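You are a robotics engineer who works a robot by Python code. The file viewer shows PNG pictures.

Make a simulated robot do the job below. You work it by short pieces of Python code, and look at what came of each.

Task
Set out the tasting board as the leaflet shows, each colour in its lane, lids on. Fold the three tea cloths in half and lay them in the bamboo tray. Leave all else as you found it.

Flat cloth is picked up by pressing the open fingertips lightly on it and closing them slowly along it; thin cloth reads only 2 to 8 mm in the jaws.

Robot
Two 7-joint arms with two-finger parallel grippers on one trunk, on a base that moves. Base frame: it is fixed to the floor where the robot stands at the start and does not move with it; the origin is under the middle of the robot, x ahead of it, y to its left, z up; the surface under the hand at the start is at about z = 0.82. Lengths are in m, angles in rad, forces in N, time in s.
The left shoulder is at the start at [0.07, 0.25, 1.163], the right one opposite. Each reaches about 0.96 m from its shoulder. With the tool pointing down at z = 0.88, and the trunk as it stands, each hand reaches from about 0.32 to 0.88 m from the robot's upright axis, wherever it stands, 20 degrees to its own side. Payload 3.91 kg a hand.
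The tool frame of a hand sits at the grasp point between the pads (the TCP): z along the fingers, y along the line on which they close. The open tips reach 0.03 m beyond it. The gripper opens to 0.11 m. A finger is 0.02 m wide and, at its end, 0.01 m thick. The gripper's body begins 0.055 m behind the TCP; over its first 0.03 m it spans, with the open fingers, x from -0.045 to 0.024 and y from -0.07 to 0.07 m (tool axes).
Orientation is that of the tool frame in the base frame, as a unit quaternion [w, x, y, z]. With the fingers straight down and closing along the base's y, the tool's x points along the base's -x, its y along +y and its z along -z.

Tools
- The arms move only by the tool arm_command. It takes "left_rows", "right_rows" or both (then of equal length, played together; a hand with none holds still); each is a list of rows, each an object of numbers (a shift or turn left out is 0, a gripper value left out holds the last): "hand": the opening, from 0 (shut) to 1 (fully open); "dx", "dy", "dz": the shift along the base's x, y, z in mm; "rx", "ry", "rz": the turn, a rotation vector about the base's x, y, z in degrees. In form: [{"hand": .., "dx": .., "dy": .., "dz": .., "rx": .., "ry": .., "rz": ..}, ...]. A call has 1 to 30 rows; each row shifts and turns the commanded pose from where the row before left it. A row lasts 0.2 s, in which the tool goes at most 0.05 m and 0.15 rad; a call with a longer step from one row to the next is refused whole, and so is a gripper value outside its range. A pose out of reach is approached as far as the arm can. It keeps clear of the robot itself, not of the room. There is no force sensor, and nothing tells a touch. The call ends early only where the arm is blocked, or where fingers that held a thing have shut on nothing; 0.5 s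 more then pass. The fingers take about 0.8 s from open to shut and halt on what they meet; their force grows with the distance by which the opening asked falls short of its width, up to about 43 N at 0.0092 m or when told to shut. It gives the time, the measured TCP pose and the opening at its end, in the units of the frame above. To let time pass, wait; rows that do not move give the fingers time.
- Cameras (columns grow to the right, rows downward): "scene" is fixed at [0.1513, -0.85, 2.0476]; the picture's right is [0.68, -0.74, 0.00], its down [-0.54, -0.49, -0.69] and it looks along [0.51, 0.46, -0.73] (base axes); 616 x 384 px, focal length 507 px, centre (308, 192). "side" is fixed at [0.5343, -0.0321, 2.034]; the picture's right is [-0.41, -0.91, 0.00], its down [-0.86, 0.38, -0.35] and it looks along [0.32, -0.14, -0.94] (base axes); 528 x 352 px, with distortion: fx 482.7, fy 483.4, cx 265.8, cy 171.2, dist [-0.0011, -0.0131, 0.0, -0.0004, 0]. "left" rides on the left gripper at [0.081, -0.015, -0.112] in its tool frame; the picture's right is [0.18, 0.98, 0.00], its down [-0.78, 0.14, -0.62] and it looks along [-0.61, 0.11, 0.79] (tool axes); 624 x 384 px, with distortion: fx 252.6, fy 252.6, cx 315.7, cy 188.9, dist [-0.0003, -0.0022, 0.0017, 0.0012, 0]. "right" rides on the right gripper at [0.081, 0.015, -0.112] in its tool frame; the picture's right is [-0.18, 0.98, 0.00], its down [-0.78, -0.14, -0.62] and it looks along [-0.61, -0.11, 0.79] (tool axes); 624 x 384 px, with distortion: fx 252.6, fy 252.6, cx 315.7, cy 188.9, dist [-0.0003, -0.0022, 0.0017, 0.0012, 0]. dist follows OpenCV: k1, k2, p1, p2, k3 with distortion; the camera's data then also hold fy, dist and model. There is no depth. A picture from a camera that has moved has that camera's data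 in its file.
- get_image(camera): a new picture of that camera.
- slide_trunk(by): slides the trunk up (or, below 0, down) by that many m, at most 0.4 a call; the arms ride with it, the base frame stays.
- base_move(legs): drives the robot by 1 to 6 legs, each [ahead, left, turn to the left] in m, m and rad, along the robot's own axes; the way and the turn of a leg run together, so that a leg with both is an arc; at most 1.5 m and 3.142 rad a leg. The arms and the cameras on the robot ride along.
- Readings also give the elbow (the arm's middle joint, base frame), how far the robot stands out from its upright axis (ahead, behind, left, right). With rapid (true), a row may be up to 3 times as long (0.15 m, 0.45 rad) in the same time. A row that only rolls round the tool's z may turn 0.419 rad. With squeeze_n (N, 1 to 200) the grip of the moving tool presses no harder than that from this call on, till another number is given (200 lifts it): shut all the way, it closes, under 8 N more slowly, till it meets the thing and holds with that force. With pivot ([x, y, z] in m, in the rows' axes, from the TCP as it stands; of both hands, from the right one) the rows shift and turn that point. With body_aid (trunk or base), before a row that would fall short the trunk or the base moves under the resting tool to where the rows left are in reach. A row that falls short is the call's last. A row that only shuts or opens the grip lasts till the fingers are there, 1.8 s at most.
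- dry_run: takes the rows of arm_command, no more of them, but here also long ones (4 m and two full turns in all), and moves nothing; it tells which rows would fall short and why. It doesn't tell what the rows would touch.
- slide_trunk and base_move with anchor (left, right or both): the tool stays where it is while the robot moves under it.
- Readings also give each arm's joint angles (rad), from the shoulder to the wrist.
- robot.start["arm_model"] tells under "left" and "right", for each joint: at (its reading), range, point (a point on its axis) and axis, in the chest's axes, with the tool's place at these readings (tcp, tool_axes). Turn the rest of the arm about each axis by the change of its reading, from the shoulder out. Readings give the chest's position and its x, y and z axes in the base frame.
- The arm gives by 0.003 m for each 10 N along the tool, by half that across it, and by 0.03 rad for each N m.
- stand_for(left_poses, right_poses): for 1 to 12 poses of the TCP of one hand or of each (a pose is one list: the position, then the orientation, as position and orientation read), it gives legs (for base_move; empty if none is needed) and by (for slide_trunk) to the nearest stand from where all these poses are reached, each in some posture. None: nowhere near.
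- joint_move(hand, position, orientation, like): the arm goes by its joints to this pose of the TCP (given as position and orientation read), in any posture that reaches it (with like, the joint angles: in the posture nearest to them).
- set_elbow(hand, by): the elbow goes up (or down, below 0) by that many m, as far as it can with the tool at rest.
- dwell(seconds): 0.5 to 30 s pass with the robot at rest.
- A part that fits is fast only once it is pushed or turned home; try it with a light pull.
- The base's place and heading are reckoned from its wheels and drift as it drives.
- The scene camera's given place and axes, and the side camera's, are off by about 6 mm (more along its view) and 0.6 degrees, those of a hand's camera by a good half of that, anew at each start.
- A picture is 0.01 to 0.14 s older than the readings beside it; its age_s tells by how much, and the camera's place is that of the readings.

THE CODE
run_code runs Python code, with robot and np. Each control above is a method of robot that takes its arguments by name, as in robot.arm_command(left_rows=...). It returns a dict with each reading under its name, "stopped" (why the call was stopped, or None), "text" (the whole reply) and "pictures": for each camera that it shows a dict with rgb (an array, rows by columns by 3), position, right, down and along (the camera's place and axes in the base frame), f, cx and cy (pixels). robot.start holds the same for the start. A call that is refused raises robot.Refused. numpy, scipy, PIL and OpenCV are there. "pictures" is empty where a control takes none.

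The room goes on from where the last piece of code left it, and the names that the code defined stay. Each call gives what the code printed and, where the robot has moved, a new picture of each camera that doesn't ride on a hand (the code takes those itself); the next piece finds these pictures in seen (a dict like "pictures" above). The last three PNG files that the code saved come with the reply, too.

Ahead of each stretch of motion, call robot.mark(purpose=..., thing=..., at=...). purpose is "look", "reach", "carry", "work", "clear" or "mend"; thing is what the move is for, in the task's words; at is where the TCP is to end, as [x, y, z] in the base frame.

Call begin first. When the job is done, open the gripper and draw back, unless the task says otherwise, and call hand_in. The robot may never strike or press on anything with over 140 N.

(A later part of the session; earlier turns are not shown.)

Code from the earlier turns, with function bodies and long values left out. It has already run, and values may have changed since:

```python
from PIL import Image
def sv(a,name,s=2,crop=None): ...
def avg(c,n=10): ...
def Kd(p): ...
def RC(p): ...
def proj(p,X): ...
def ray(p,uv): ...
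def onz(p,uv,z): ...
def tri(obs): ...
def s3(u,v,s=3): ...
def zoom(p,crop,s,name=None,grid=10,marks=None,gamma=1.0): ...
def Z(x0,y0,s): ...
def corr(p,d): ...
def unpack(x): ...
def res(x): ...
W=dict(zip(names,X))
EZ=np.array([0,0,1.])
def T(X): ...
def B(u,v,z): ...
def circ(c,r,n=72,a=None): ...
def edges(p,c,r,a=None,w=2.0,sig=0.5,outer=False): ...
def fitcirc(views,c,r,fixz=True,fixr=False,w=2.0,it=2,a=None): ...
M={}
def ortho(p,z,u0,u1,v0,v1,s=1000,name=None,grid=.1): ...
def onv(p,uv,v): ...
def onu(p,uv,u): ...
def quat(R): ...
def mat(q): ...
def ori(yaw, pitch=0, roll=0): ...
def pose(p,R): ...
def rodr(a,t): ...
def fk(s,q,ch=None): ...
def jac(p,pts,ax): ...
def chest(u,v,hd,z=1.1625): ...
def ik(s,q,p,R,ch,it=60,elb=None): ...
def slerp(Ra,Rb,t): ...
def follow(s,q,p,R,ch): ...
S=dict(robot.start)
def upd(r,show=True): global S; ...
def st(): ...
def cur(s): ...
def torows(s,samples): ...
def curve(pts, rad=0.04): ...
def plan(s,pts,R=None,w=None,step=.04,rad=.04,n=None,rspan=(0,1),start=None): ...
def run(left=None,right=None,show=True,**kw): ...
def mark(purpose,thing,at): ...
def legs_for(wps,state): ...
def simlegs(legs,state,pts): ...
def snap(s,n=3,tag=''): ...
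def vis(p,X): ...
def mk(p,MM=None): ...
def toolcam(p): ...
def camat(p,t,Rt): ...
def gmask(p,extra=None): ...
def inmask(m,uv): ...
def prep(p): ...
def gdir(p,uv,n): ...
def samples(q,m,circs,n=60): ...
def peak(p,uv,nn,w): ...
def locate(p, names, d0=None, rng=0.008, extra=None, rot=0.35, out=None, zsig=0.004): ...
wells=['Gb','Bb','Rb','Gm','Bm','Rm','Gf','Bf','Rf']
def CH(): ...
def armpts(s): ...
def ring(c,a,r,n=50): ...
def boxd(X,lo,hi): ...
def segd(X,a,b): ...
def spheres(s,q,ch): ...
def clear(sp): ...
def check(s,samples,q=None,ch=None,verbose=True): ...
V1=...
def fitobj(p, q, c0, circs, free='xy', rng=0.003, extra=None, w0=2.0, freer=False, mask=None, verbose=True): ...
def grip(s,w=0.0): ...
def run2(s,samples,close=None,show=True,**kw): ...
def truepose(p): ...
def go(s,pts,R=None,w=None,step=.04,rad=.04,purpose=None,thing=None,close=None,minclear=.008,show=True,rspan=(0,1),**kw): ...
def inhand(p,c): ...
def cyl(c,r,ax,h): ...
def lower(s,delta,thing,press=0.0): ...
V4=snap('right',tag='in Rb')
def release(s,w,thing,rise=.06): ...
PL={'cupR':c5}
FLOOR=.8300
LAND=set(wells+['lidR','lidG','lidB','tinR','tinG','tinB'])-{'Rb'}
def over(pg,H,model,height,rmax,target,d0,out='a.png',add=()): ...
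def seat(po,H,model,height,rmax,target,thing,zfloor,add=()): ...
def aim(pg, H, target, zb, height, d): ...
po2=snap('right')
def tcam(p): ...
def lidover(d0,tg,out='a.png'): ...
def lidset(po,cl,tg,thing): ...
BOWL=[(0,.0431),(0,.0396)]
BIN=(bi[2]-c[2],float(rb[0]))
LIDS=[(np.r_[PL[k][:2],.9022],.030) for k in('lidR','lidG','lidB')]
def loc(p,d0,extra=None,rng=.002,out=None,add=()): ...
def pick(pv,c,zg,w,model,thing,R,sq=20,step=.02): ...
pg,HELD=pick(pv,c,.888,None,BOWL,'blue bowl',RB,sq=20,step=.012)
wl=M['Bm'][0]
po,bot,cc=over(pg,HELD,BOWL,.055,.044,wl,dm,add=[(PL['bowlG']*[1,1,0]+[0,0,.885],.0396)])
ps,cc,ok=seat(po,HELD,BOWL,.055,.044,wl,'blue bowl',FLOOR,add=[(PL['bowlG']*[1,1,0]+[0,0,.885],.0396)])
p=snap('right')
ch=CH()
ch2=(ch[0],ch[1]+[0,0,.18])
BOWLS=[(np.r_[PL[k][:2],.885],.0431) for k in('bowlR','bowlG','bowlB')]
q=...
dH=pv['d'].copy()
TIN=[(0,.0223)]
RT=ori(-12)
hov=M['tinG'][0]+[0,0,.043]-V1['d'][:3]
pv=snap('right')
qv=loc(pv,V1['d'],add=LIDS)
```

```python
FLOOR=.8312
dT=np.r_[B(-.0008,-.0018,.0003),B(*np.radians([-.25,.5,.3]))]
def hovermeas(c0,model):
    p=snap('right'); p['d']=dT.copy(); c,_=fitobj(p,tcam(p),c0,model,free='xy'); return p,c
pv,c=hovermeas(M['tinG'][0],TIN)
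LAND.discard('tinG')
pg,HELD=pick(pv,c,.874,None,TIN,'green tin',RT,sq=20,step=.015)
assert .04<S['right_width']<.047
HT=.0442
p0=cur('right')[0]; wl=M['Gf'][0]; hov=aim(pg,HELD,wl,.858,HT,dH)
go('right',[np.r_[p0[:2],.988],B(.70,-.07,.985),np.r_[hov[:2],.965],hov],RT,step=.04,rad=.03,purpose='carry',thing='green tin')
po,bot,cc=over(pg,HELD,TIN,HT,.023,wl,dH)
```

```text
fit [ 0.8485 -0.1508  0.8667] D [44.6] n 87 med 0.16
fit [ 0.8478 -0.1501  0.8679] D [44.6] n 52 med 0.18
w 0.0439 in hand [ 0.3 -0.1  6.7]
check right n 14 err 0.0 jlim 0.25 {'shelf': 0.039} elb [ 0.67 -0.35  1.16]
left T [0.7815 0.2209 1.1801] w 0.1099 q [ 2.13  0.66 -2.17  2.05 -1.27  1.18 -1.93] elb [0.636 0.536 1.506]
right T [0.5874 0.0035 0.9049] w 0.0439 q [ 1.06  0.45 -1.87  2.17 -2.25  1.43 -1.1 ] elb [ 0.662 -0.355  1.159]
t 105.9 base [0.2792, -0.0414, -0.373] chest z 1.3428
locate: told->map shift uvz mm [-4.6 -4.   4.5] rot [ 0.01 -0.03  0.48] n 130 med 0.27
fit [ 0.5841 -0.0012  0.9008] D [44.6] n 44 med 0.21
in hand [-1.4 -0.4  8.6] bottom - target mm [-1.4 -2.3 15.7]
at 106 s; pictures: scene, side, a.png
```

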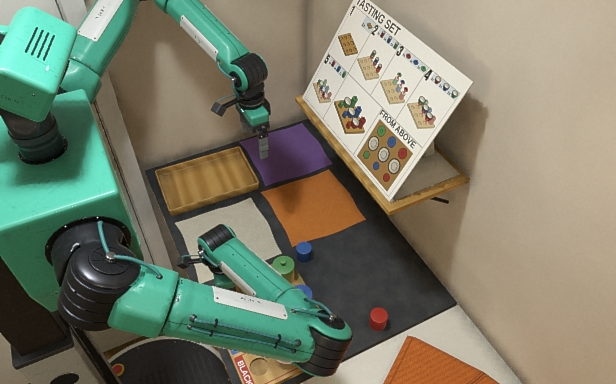

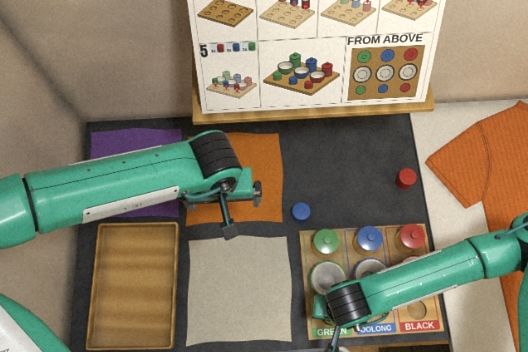

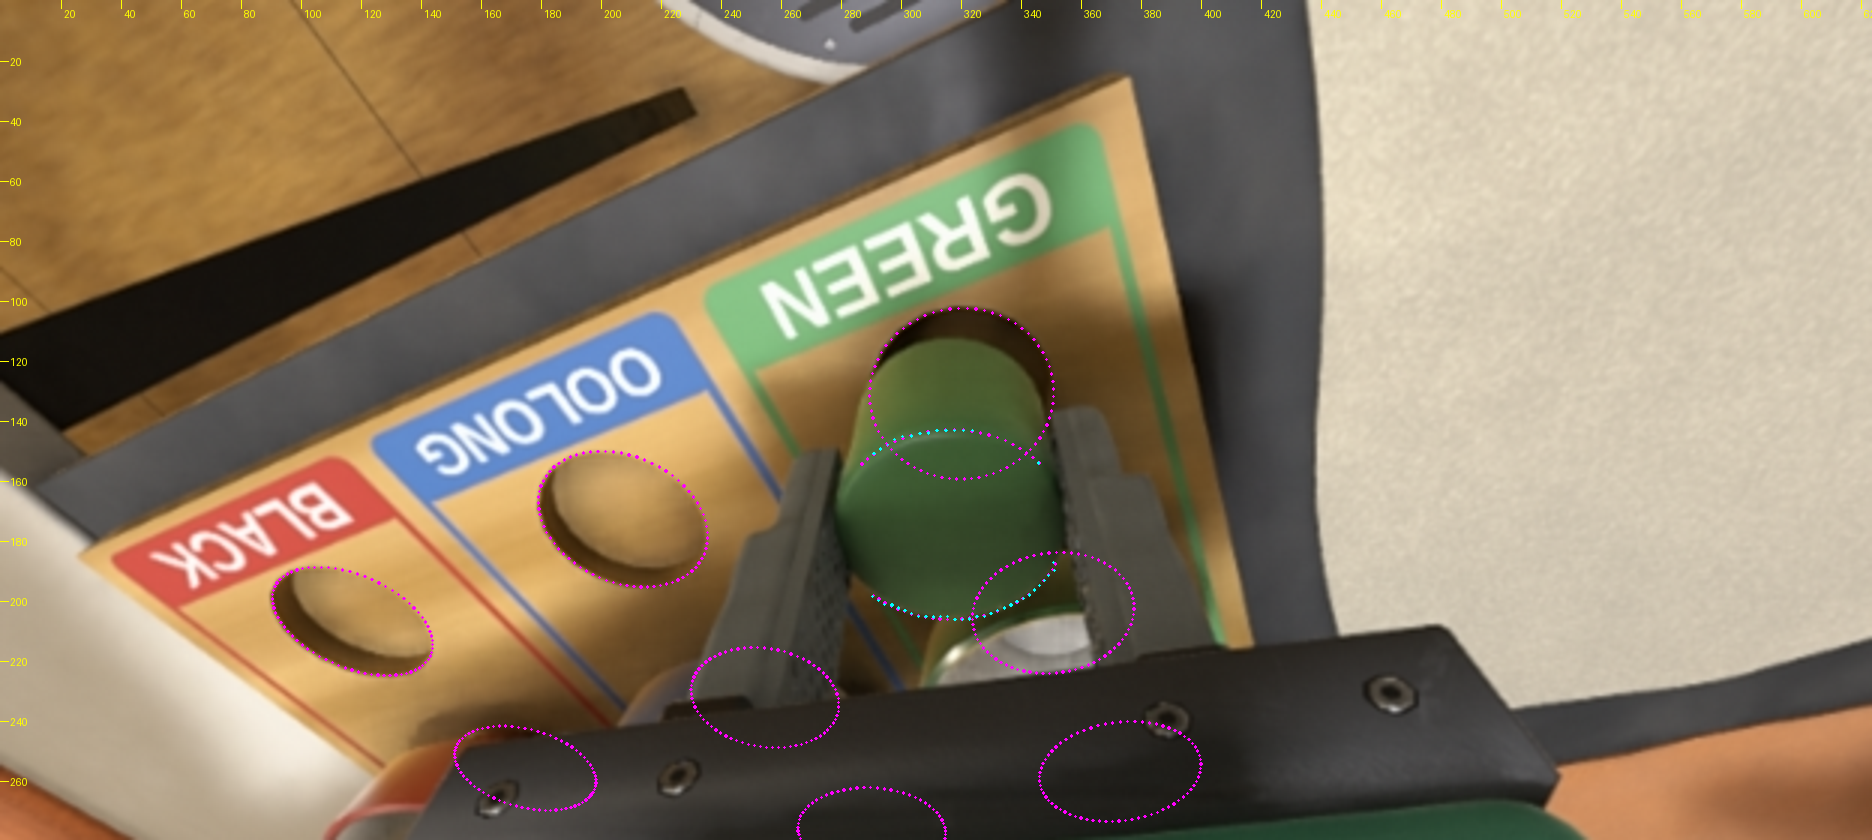

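```python
def tinmodel(p,c):
    dirn=tcam(p)['position']-c; a0=np.arctan2(dirn[1],dirn[0])
    return [(0,.0223),(-HT+.001,.0220,a0+np.radians(np.linspace(-60,60,40)))]
for v,c0 in((pv,c),(pg,c),(po,cc)):
    v['marks']=[]; x,rs=fitobj(v,tcam(v),c0,tinmodel(v,c0),free='xyz',rng=.001); print(inhand(v,x)[0]*1000)
print('bottom - well',T(x-HT*(truepose(po)[1]@HELD[1])-wl)*1000)
Image.fromarray(np.hstack([np.array(zoom(v,(260,85,380,220),7,gamma=.6,marks=v['marks']+([proj(tcam(v),circ(*M['Gf']))] if v is po else []))) for v in(pg,po)])).save('a.png')
```

```text
fit [ 0.8486 -0.1508  0.8668] D [44.6 44. ] n 126 med 0.2
[-2.4377  3.1178 43.0595]
fit [ 0.849  -0.1505  0.8664] D [44.6 44. ] n 92 med 0.34
[-0.916  -0.2615  8.152 ]
fit [ 0.5835 -0.0008  0.9015] D [44.6 44. ] n 85 med 0.2
[-0.7732 -0.1197  7.8899]
bottom - well [-1.9595 -1.9151 16.4914]
at 106 s; pictures: a.png
```

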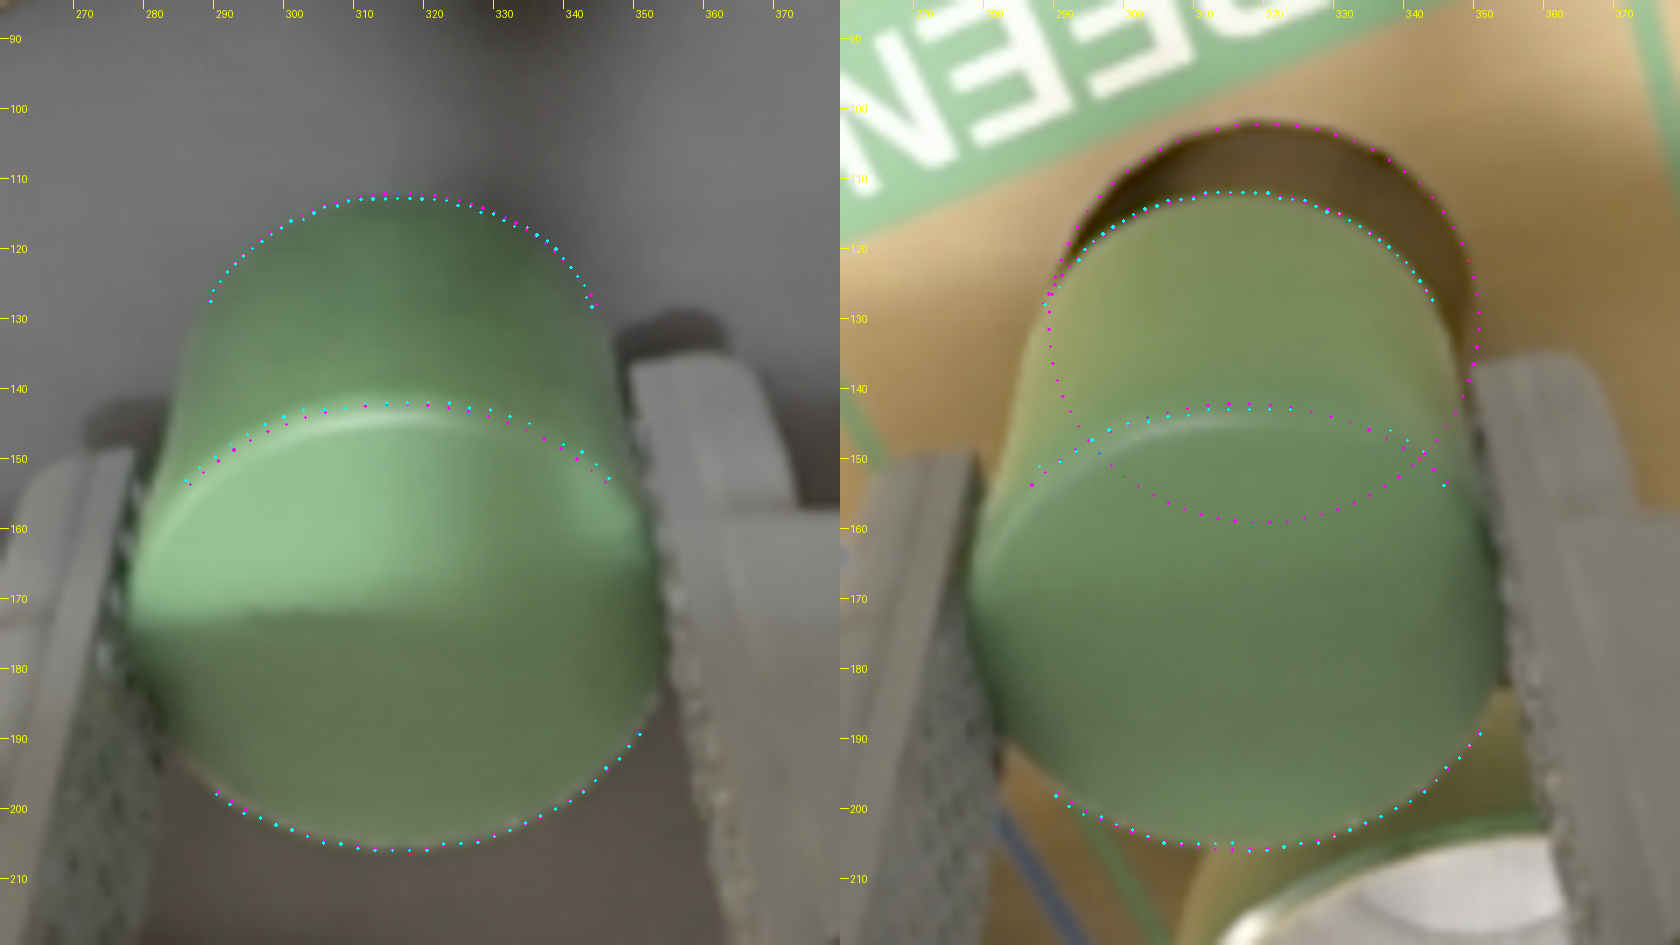

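```python
HELD=(inhand(po,x)[0],HELD[1]); bot=np.r_[x[:2],x[2]-HT]
lower('right',np.r_[wl[:2],FLOOR]-bot,'green tin')
def tinseat(po,wl,thing):
    p=snap('right'); ex=[cyl(HELD[0],.0225,HELD[1],HT)]; q=loc(p,po['d'],extra=ex,rng=.001)
    t,Rt=truepose(p); cc,_=fitobj(p,q,t+Rt@HELD[0],TIN,free='xy',rng=.001); e=T(cc-np.r_[wl[:2],FLOOR+HT])*1000; print('seat error',e.round(1))
    return p,cc,np.abs(e[:2]).max()<2.3 and e[2]<2.2
ps,cc,ok=tinseat(po,wl,'green tin'); zoom(ps,(140,40,460,240),5,'b.png',marks=ps['marks'])
assert ok
release('right',.062,'green tin'); LAND.discard('Gf'); PL['tinG']=cc; dN=po['d'].copy()
p0=cur('right')[0]; hov=M['tinB'][0]+[0,0,.043]-dT[:3]
go('right',[np.r_[p0[:2],.935],B(.70,.045,.965),B(.82,.05,.965),hov],RT,step=.04,rad=.025,purpose='reach',thing='blue tin')
pv,c=hovermeas(M['tinB'][0],TIN)
zoom(pv,(0,0,624,280),3,'a.png',grid=20,marks=pv['marks'])
```

```text
short of aim mm [ 0.2 -0.4  1.4] w 0.0439 None
locate: told->map shift uvz mm [-5.7 -2.7  6.2] rot [0.28 0.07 0.63] n 114 med 0.18
fit [0.5845 0.0027 0.8785] D [44.6] n 50 med 0.29
seat error [-1.   1.2  3.1]
Traceback (most recent call last):
  File "code49", line 9, in <module>
    assert ok
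           ^^
AssertionError
at 107 s; pictures: scene, side, b.png
```

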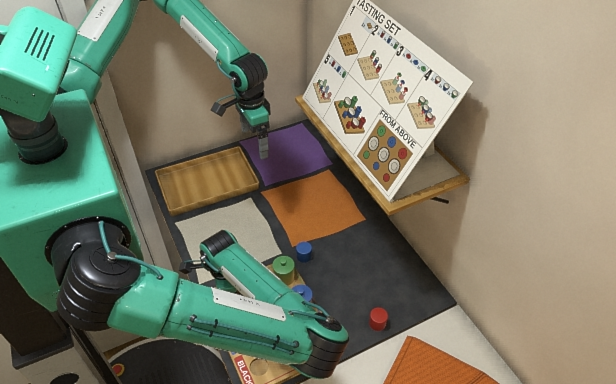

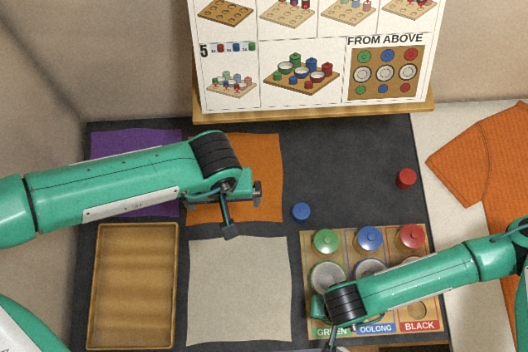

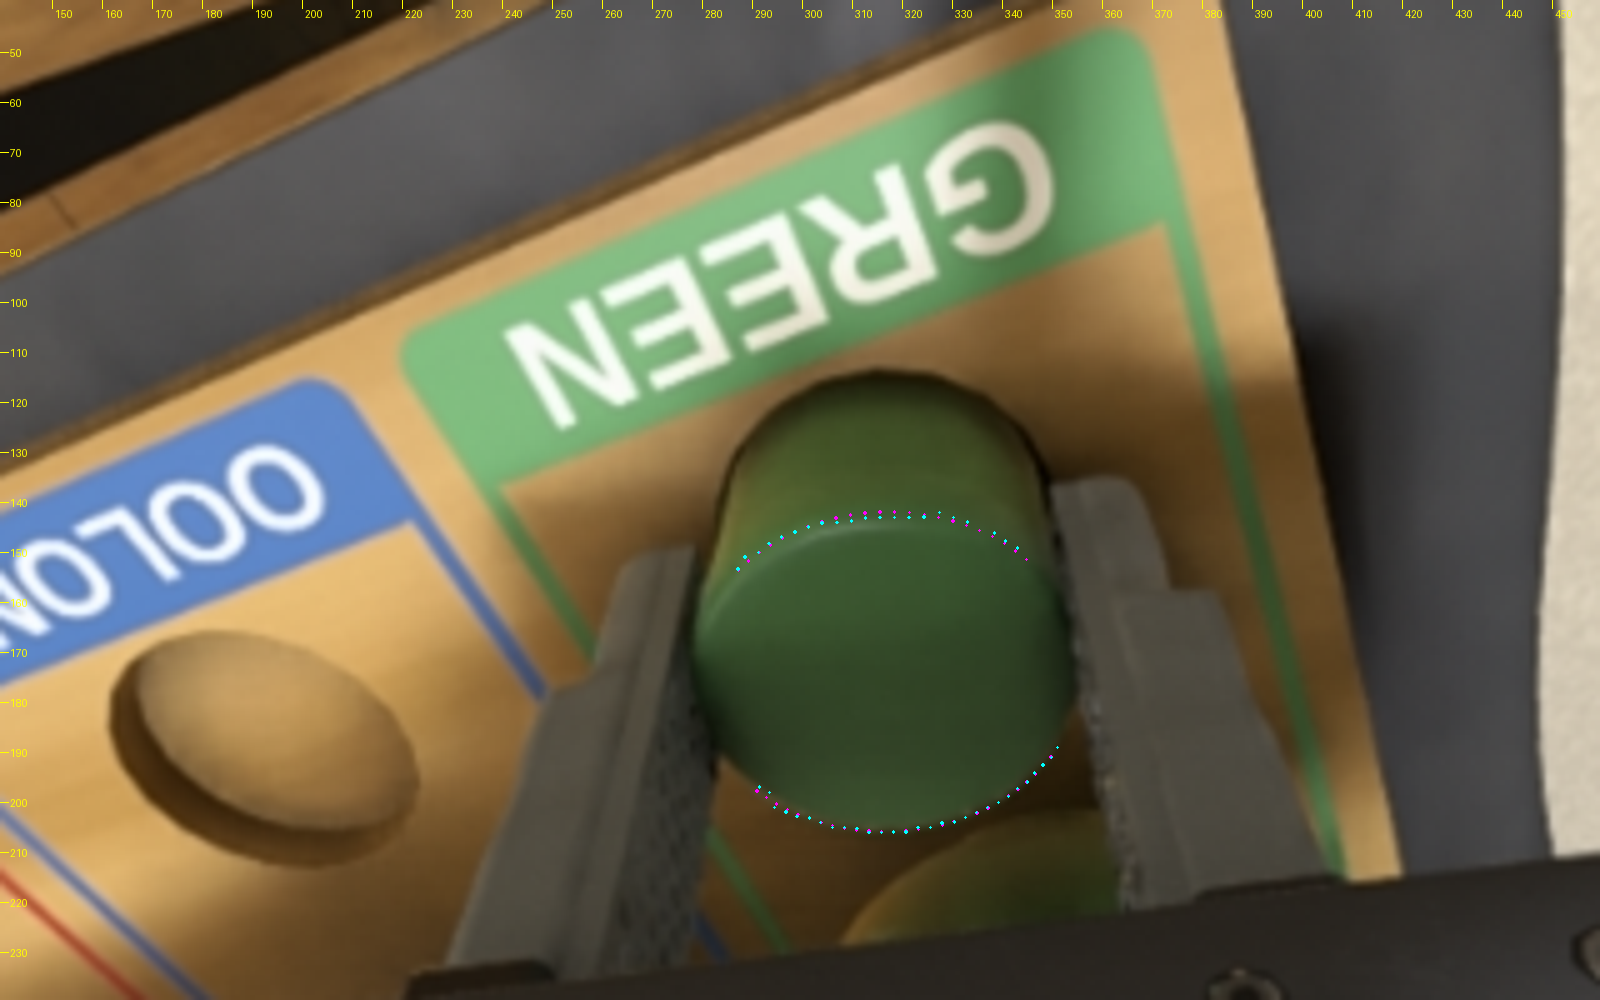

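```python
release('right',.062,'green tin'); LAND.discard('Gf'); PL['tinG']=cc; dN=po['d'].copy()
p=snap('right'); p['d']=ps['d'].copy(); print('after release'); fitobj(p,tcam(p),cc,TIN,free='xyz',rng=.001)
p0=cur('right')[0]; hov=M['tinB'][0]+[0,0,.043]-dT[:3]
go('right',[np.r_[p0[:2],.935],B(.70,.045,.965),B(.82,.05,.965),hov],RT,step=.04,rad=.025,purpose='reach',thing='blue tin')
pv,c=hovermeas(M['tinB'][0],TIN)
zoom(pv,(0,0,624,280),3,'a.png',grid=20,marks=pv['marks'])
```

```text
after release
fit [0.5844 0.003  0.8786] D [44.6] n 76 med 0.32
check right n 11 err 0.0 jlim 0.32 {} elb [ 0.71 -0.28  1.2 ]
left T [0.7817 0.2215 1.1801] w 0.1099 q [ 2.13  0.66 -2.17  2.05 -1.27  1.18 -1.93] elb [0.635 0.537 1.507]
right T [0.839  0.0521 0.9091] w 0.0617 q [ 1.2   0.27 -1.7   1.48 -1.92  1.32 -1.67] elb [ 0.707 -0.283  1.199]
t 110.8 base [0.2792, -0.0414, -0.373] chest z 1.3428
fit [0.8399 0.0521 0.8667] D [44.6] n 85 med 0.24
at 111 s; pictures: scene, side, a.png
```

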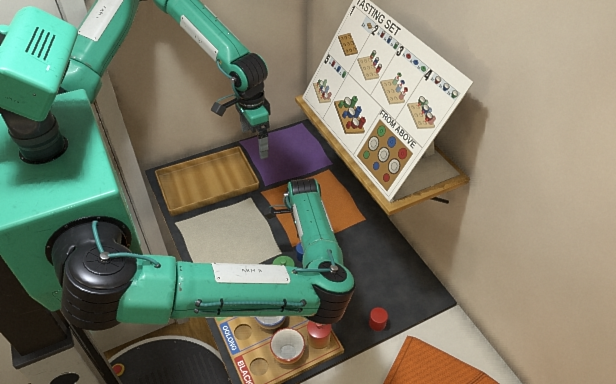

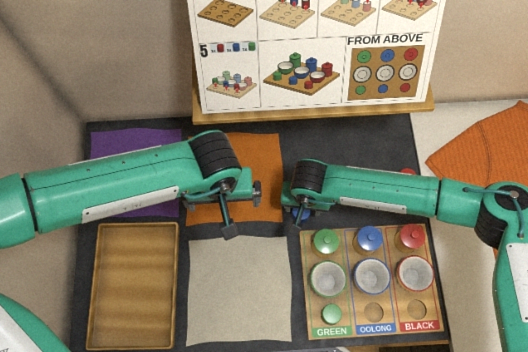

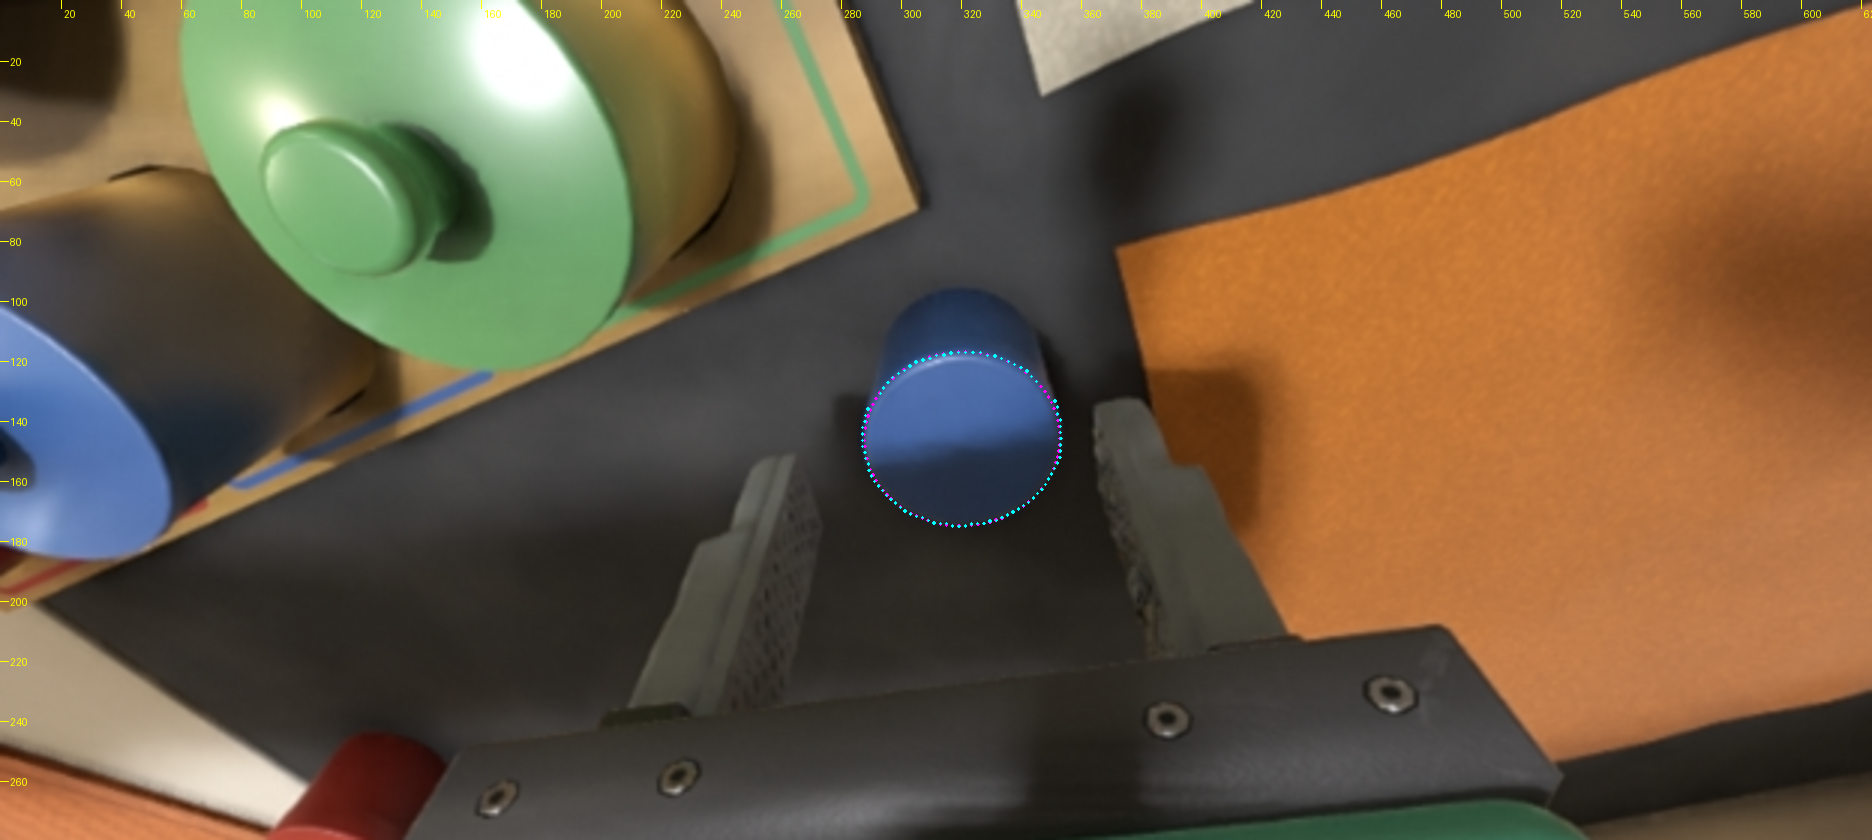

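```python
def samples(q,m,circs,n=60):
    X=[];X2=[];I=[]
    for k,cr in enumerate(circs):
        a=np.linspace(0,2*np.pi,n,endpoint=False) if len(cr)<3 else cr[2]
        X.append(circ(cr[0],cr[1],a=a)); X2.append(circ(cr[0],cr[1],a=a+.0003/cr[1])); I+=[k]*len(a)
    X=np.vstack(X);X2=np.vstack(X2);I=np.array(I); R,C=RC(q); Y=(X-C)@R.T; ok=(Y[:,2]>.02)&(np.hypot(Y[:,0],Y[:,1])<1.8*Y[:,2])
    X,X2,I=X[ok],X2[ok],I[ok]; uv=proj(q,X); t=proj(q,X2)-uv; nn=np.c_[t[:,1],-t[:,0]]; nn/=np.linalg.norm(nn,axis=1)[:,None]
    ok=inmask(m,uv); return X[ok],uv[ok],nn[ok],I[ok]
def seg(a,b,n=20,R=200.):
    a=np.array(a);b=np.array(b);d=b-a;L=np.linalg.norm(d); nn=np.array([d[1],-d[0],0])/L
    return ((a+b)/2-R*nn,R,np.arctan2(nn[1],nn[0])+np.linspace(-L/2,L/2,n)/R)
print([T(W[k]).round(4) for k in W if k.startswith('lbl')])
ul=.5593; zb=.8409
LINES=[seg(B(ul,v-.04,zb),B(ul,v+.04,zb)) for v in(.0015,-.1025,-.2064)]+[seg(B(.538,.0583,zb),B(.62,.0583,zb)),seg(B(.538,-.2626,zb),B(.62,-.2626,zb))]
LAND.add('Gf'); qq=loc(po,po['d'],extra=[cyl(HELD[0],.023,HELD[1],HT)],add=LINES,out='b.png'); LAND.discard('Gf'); dN=po['d'].copy()
LAND.discard('tinB')
def tinpick(pv,c,thing):
    pg,H=pick(pv,c,.874,None,TIN,thing,RT,sq=20,step=.015); assert .04<S['right_width']<.047
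    x,_=fitobj(pg,tcam(pg),c,tinmodel(pg,c),free='xyz',rng=.001); H=inhand(pg,x); print((H[0]*1000).round(1)); return pg,H
def tinover(wl,d0):
    p=snap('right'); q=loc(p,d0,extra=[cyl(HELD[0],.023,HELD[1],HT)],rng=.003,add=LINES)
    t,Rt=truepose(p); c0=t+Rt@HELD[0]; x,_=fitobj(p,q,c0,tinmodel(p,c0),free='xyz',rng=.001); bot=x-HT*EZ
    print('in hand',(inhand(p,x)[0]*1000).round(1),'bottom - well',(T(bot-wl)*1000).round(1))
    zoom(p,(0,0,624,280),3,'a.png',grid=20,marks=p['marks']+[proj(q,samples(q,gmask(p),[M[n] for n in wells[6:]]+LINES)[0])]); return p,bot
pg,HELD=tinpick(pv,c,'blue tin')
p0=cur('right')[0]; wl=M['Bf'][0]; hov=aim(pg,HELD,wl,.858,HT,dN)
go('right',[np.r_[p0[:2],.985],B(.72,-.01,.985),np.r_[hov[:2],.96],hov],RT,step=.04,rad=.03,purpose='carry',thing='blue tin')
po,bot=tinover(wl,dN)
```

```text
[array([ 0.5593, -0.0563,  0.8409]), array([ 0.559 , -0.1493,  0.8409]), array([0.5596, 0.0486, 0.8408]), array([ 0.5593, -0.0448,  0.8409]), array([ 0.559 , -0.1603,  0.8409])]
locate: told->map shift uvz mm [-4.  -3.9  4.1] rot [-0.12  0.15  0.39] n 232 med 0.22
fit [0.8404 0.0507 0.8669] D [44.6] n 54 med 0.23
w 0.0439 in hand [-0.8 -0.2  6.9]
fit [0.8404 0.0507 0.8668] D [44.6 44. ] n 93 med 0.16
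[-0.9 -0.2  7. ]
check right n 14 err 0.0 jlim 0.15 {'shelf': 0.044} elb [ 0.61 -0.45  1.19]
left T [0.7814 0.2207 1.1802] w 0.1099 q [ 2.13  0.66 -2.17  2.05 -1.27  1.18 -1.93] elb [0.636 0.536 1.506]
right T [ 0.5889 -0.0973  0.9058] w 0.0439 q [ 1.08  0.75 -1.91  2.29 -2.31  1.35 -1.25] elb [ 0.607 -0.455  1.191]
t 117.0 base [0.2792, -0.0414, -0.373] chest z 1.3421
locate: told->map shift uvz mm [-4.3 -4.4  3.4] rot [0.16 0.07 0.49] n 174 med 0.33
fit [ 0.5853 -0.1018  0.9025] D [44.6 44. ] n 82 med 0.24
in hand [-0.7  0.1  6.7] bottom - well [ 0.   0.7 17.4]
at 117 s; pictures: scene, side, b.png, a.png
```

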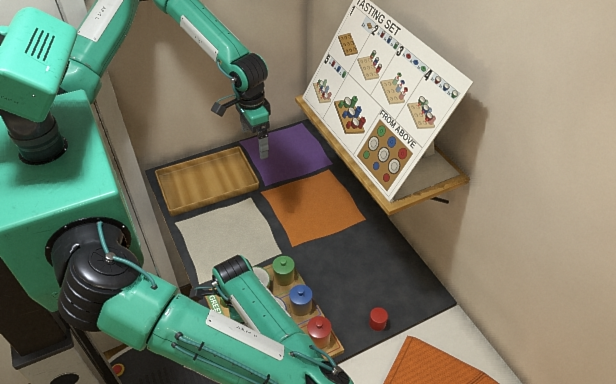

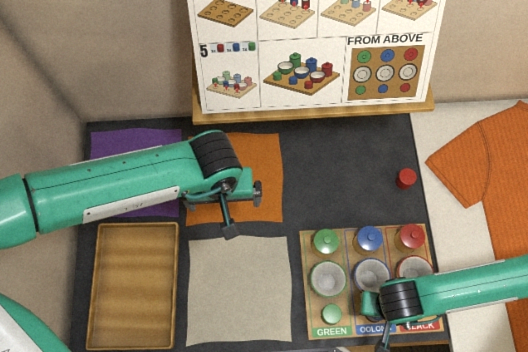

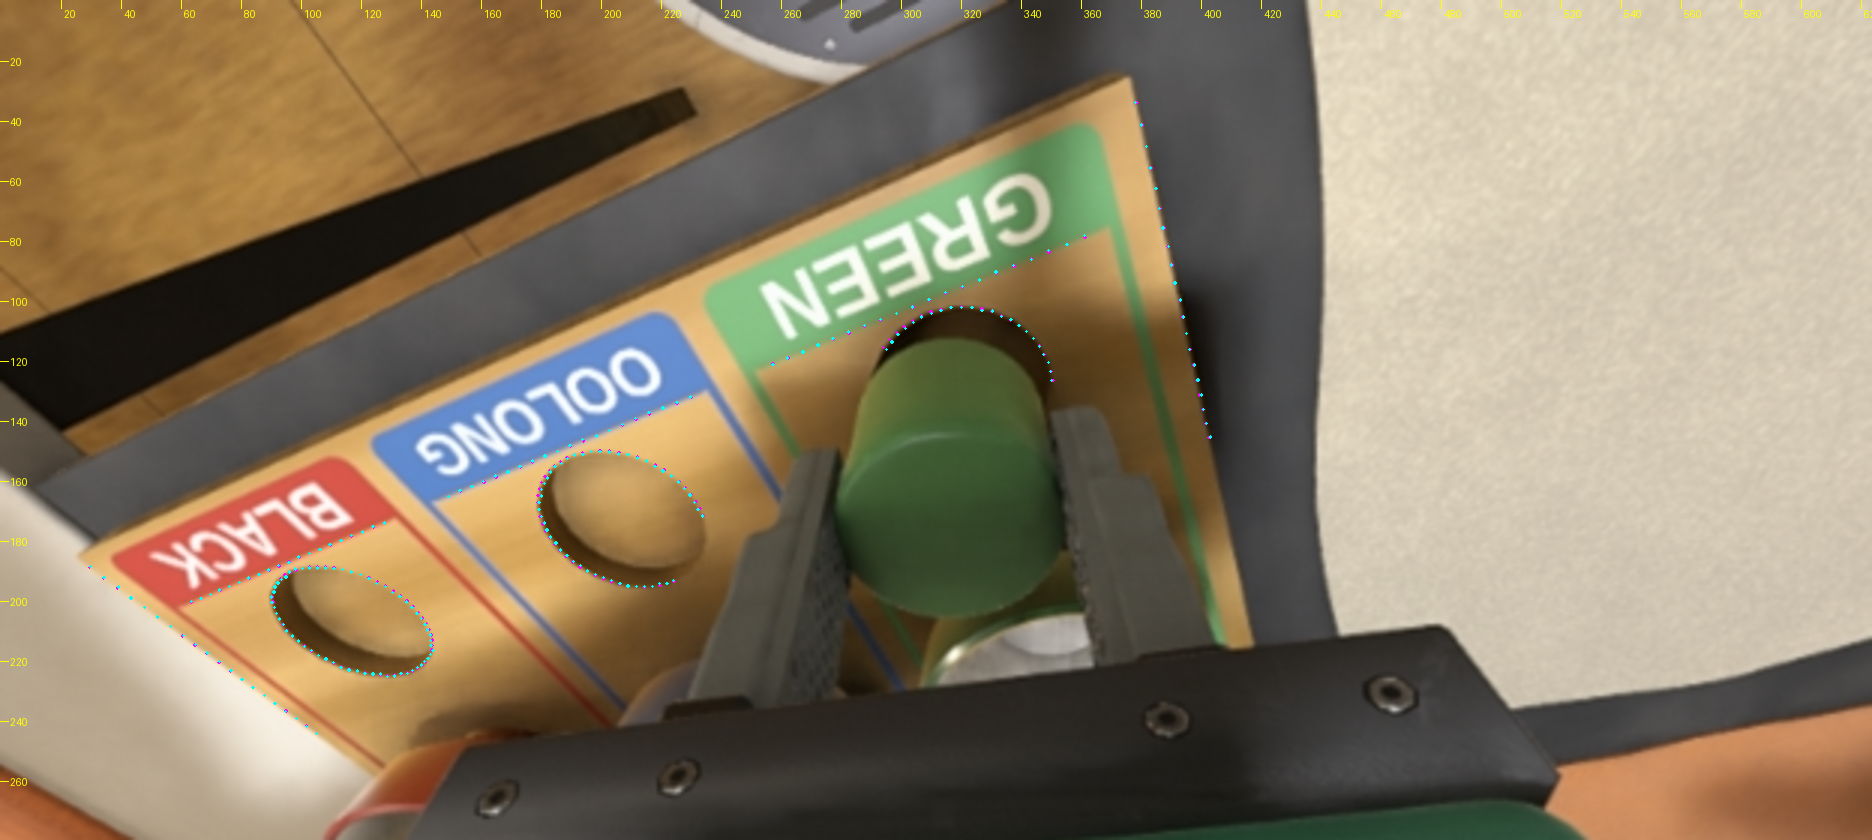

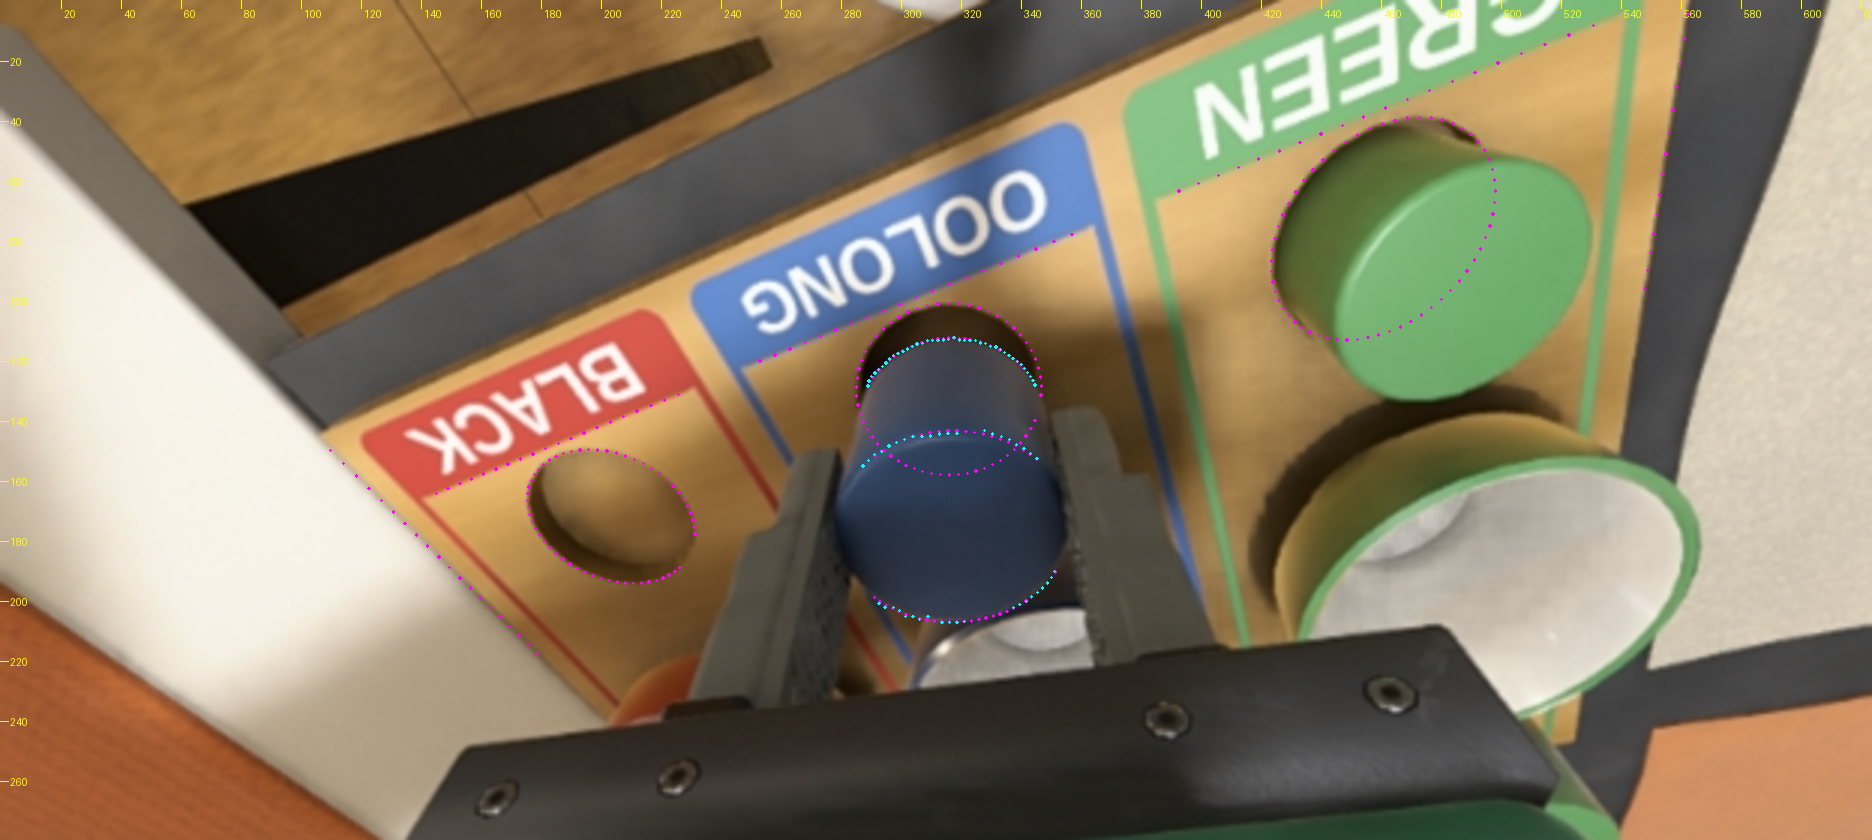

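```python
FLOOR=.8318
def tinset(po,bot,wl,thing,well):
    aimp=cur('right')[0]+np.r_[wl[:2],FLOOR]-bot
    lower('right',np.r_[wl[:2],FLOOR]-bot,thing); short=cur('right')[0]-aimp
    p=snap('right'); q=loc(p,po['d'],extra=[cyl(HELD[0],.0225,HELD[1],HT)],rng=.001,add=LINES)
    t,Rt=truepose(p); cc,_=fitobj(p,q,t+Rt@HELD[0],TIN,free='xyz',rng=.001); print('seat error',(T(cc-np.r_[wl[:2],FLOOR+HT])*1000).round(1))
    zoom(p,(140,40,460,240),5,'b.png',marks=p['marks'])
    assert short[2]<.002 and cc[2]<FLOOR+HT+.003
    release('right',.062,thing); LAND.discard(well); return cc
PL['tinB']=tinset(po,bot,wl,'blue tin','Bf'); dN=po['d'].copy()
p0=cur('right')[0]; hov=M['tinR'][0]+[0,0,.043]-dT[:3]
go('right',[np.r_[p0[:2],.935],B(.70,-.145,.967),B(.81,-.17,.967),B(.9,-.225,.94),hov],RT,step=.04,rad=.025,purpose='reach',thing='red tin')
pv,c=hovermeas(M['tinR'][0],TIN)
zoom(pv,(0,0,624,280),3,'a.png',grid=20,marks=pv['marks'])
```

```text
short of aim mm [-0.2 -0.1 -0. ] w 0.0439 None
locate: told->map shift uvz mm [-4.1 -3.1  3.6] rot [-0.22  0.34  0.4 ] n 147 med 0.15
fit [ 0.585  -0.1011  0.8764] D [44.6] n 49 med 0.3
seat error [-0.3  1.3  0.4]
check right n 13 err 0.0 jlim 0.19 {'shelf': 0.047} elb [ 0.64 -0.44  1.25]
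left T [0.781  0.2202 1.1803] w 0.1099 q [ 2.13  0.66 -2.17  2.05 -1.27  1.18 -1.93] elb [0.636 0.537 1.506]
right T [ 0.9142 -0.2305  0.9104] w 0.0617 q [ 1.27  0.71 -1.73  1.4  -1.75  1.18 -2.2 ] elb [ 0.642 -0.443  1.245]
t 121.9 base [0.2792, -0.0414, -0.373] chest z 1.3417
fit [ 0.9157 -0.2304  0.8667] D [44.6] n 82 med 0.19
at 122 s; pictures: scene, side, b.png, a.png
```

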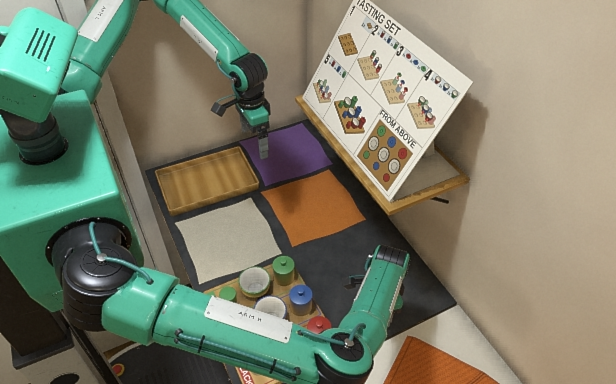

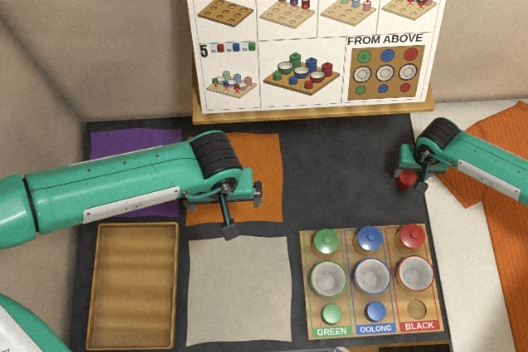

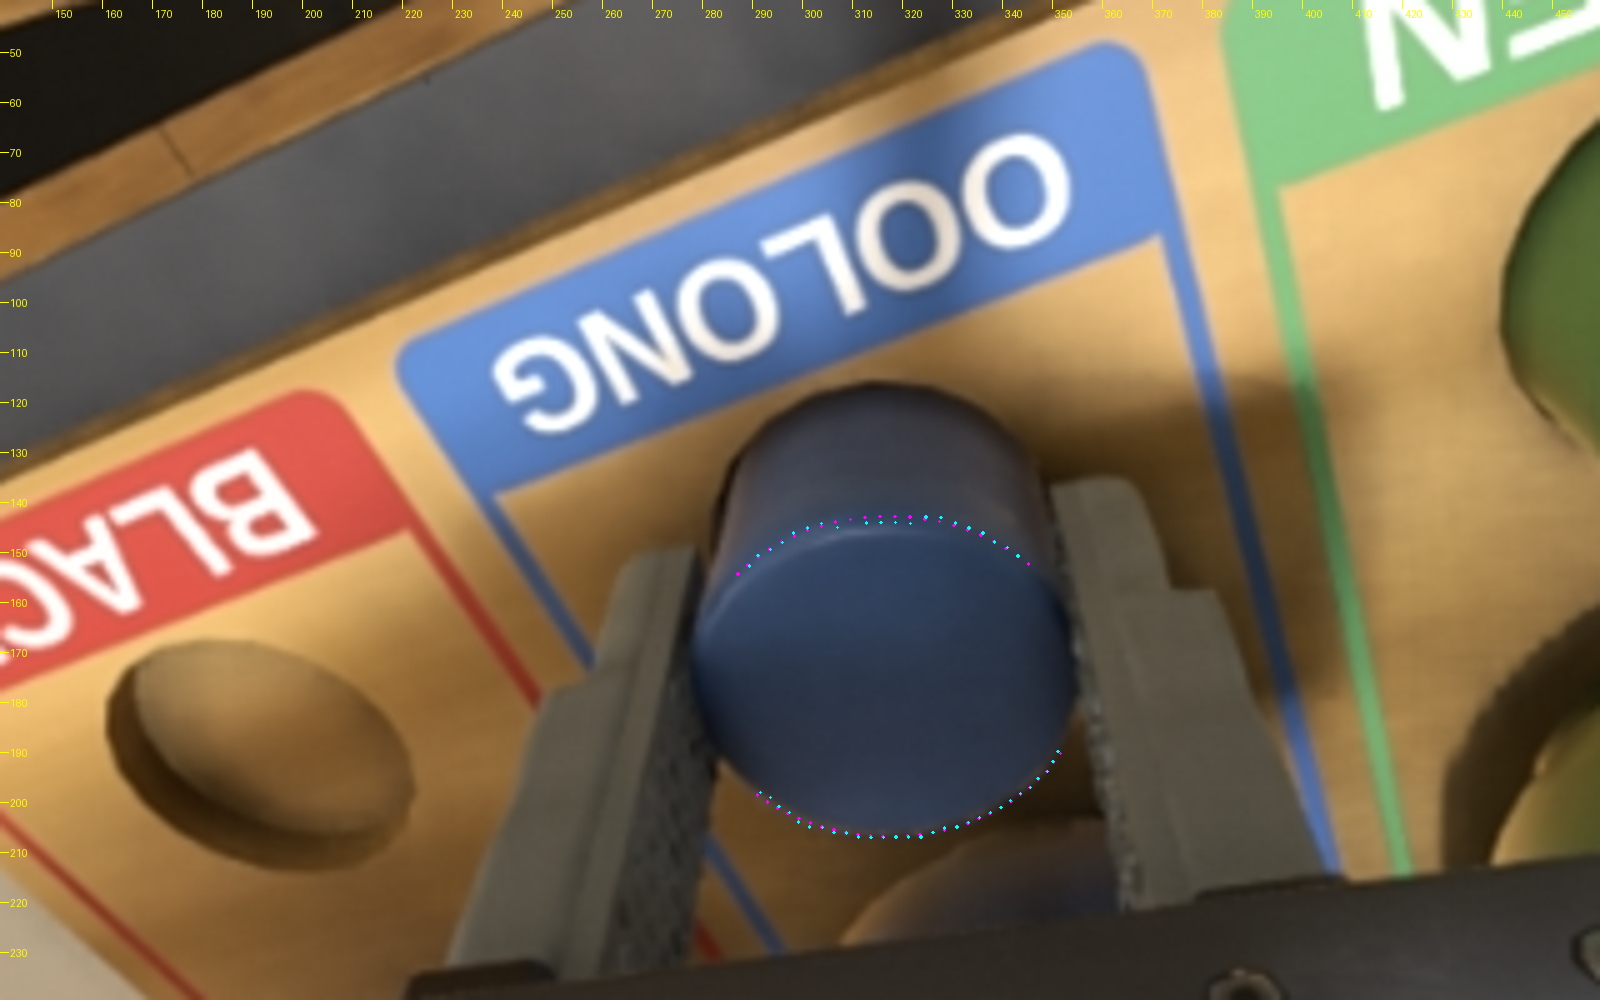

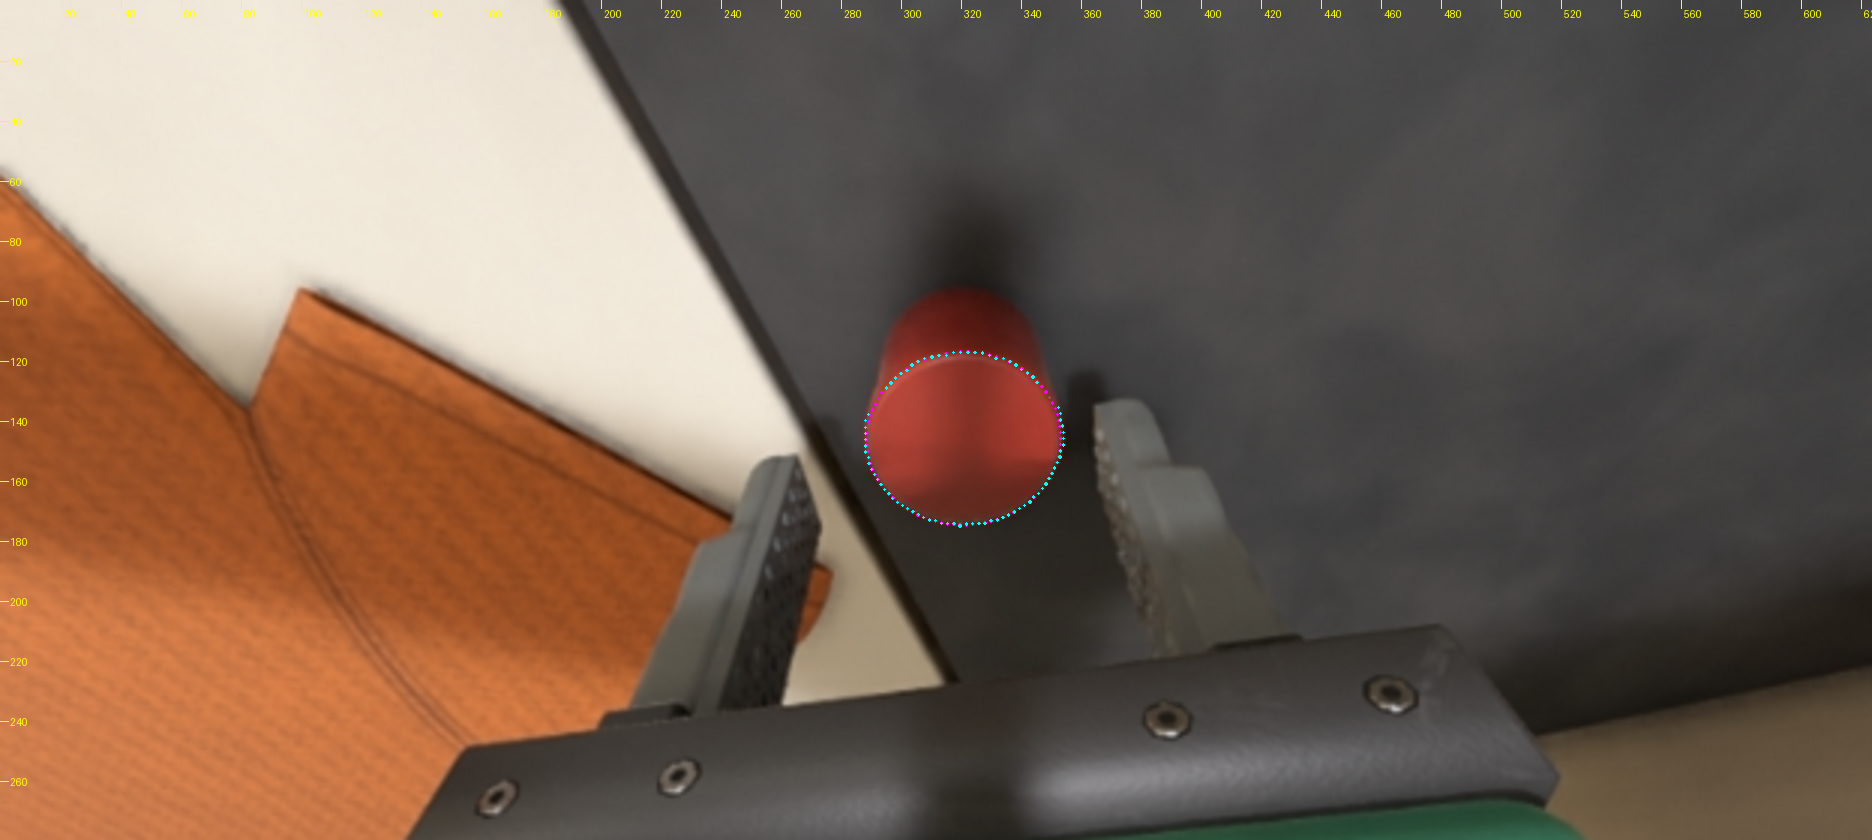

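```python
LAND.discard('tinR')
pg,HELD=tinpick(pv,c,'red tin')
p0=cur('right')[0]; wl=M['Rf'][0]; hov=aim(pg,HELD,wl,.858,HT,dN)
go('right',[np.r_[p0[:2],.92],B(.835,-.235,.987),B(.72,-.225,.987),np.r_[hov[:2],.955],hov],RT,step=.04,rad=.03,purpose='carry',thing='red tin')
po,bot=tinover(wl,dN)
```

```text
fit [ 0.916  -0.2306  0.8669] D [44.6] n 51 med 0.16
w 0.0439 in hand [ 0.5 -0.3  6.4]
fit [ 0.9161 -0.2307  0.8667] D [44.6 44. ] n 91 med 0.18
[ 0.4 -0.3  6.6]
check right n 14 err 0.0 jlim 0.12 {'shelf': 0.051} elb [ 0.52 -0.54  1.24]
left T [0.7816 0.22   1.18  ] w 0.1099 q [ 2.13  0.66 -2.17  2.05 -1.27  1.18 -1.93] elb [0.636 0.536 1.506]
right T [ 0.5903 -0.2018  0.9054] w 0.0439 q [ 1.08  1.07 -1.91  2.32 -2.32  1.22 -1.51] elb [ 0.521 -0.537  1.238]
t 127.6 base [0.2792, -0.0414, -0.373] chest z 1.342
locate: told->map shift uvz mm [-4.4 -2.9  3.8] rot [-0.02  0.02  0.23] n 77 med 0.16
fit [ 0.5857 -0.2049  0.9023] D [44.6 44. ] n 86 med 0.29
in hand [ 0.1 -0.2  6.9] bottom - well [ 0.3  1.5 17.2]
at 128 s; pictures: scene, side, a.png
```

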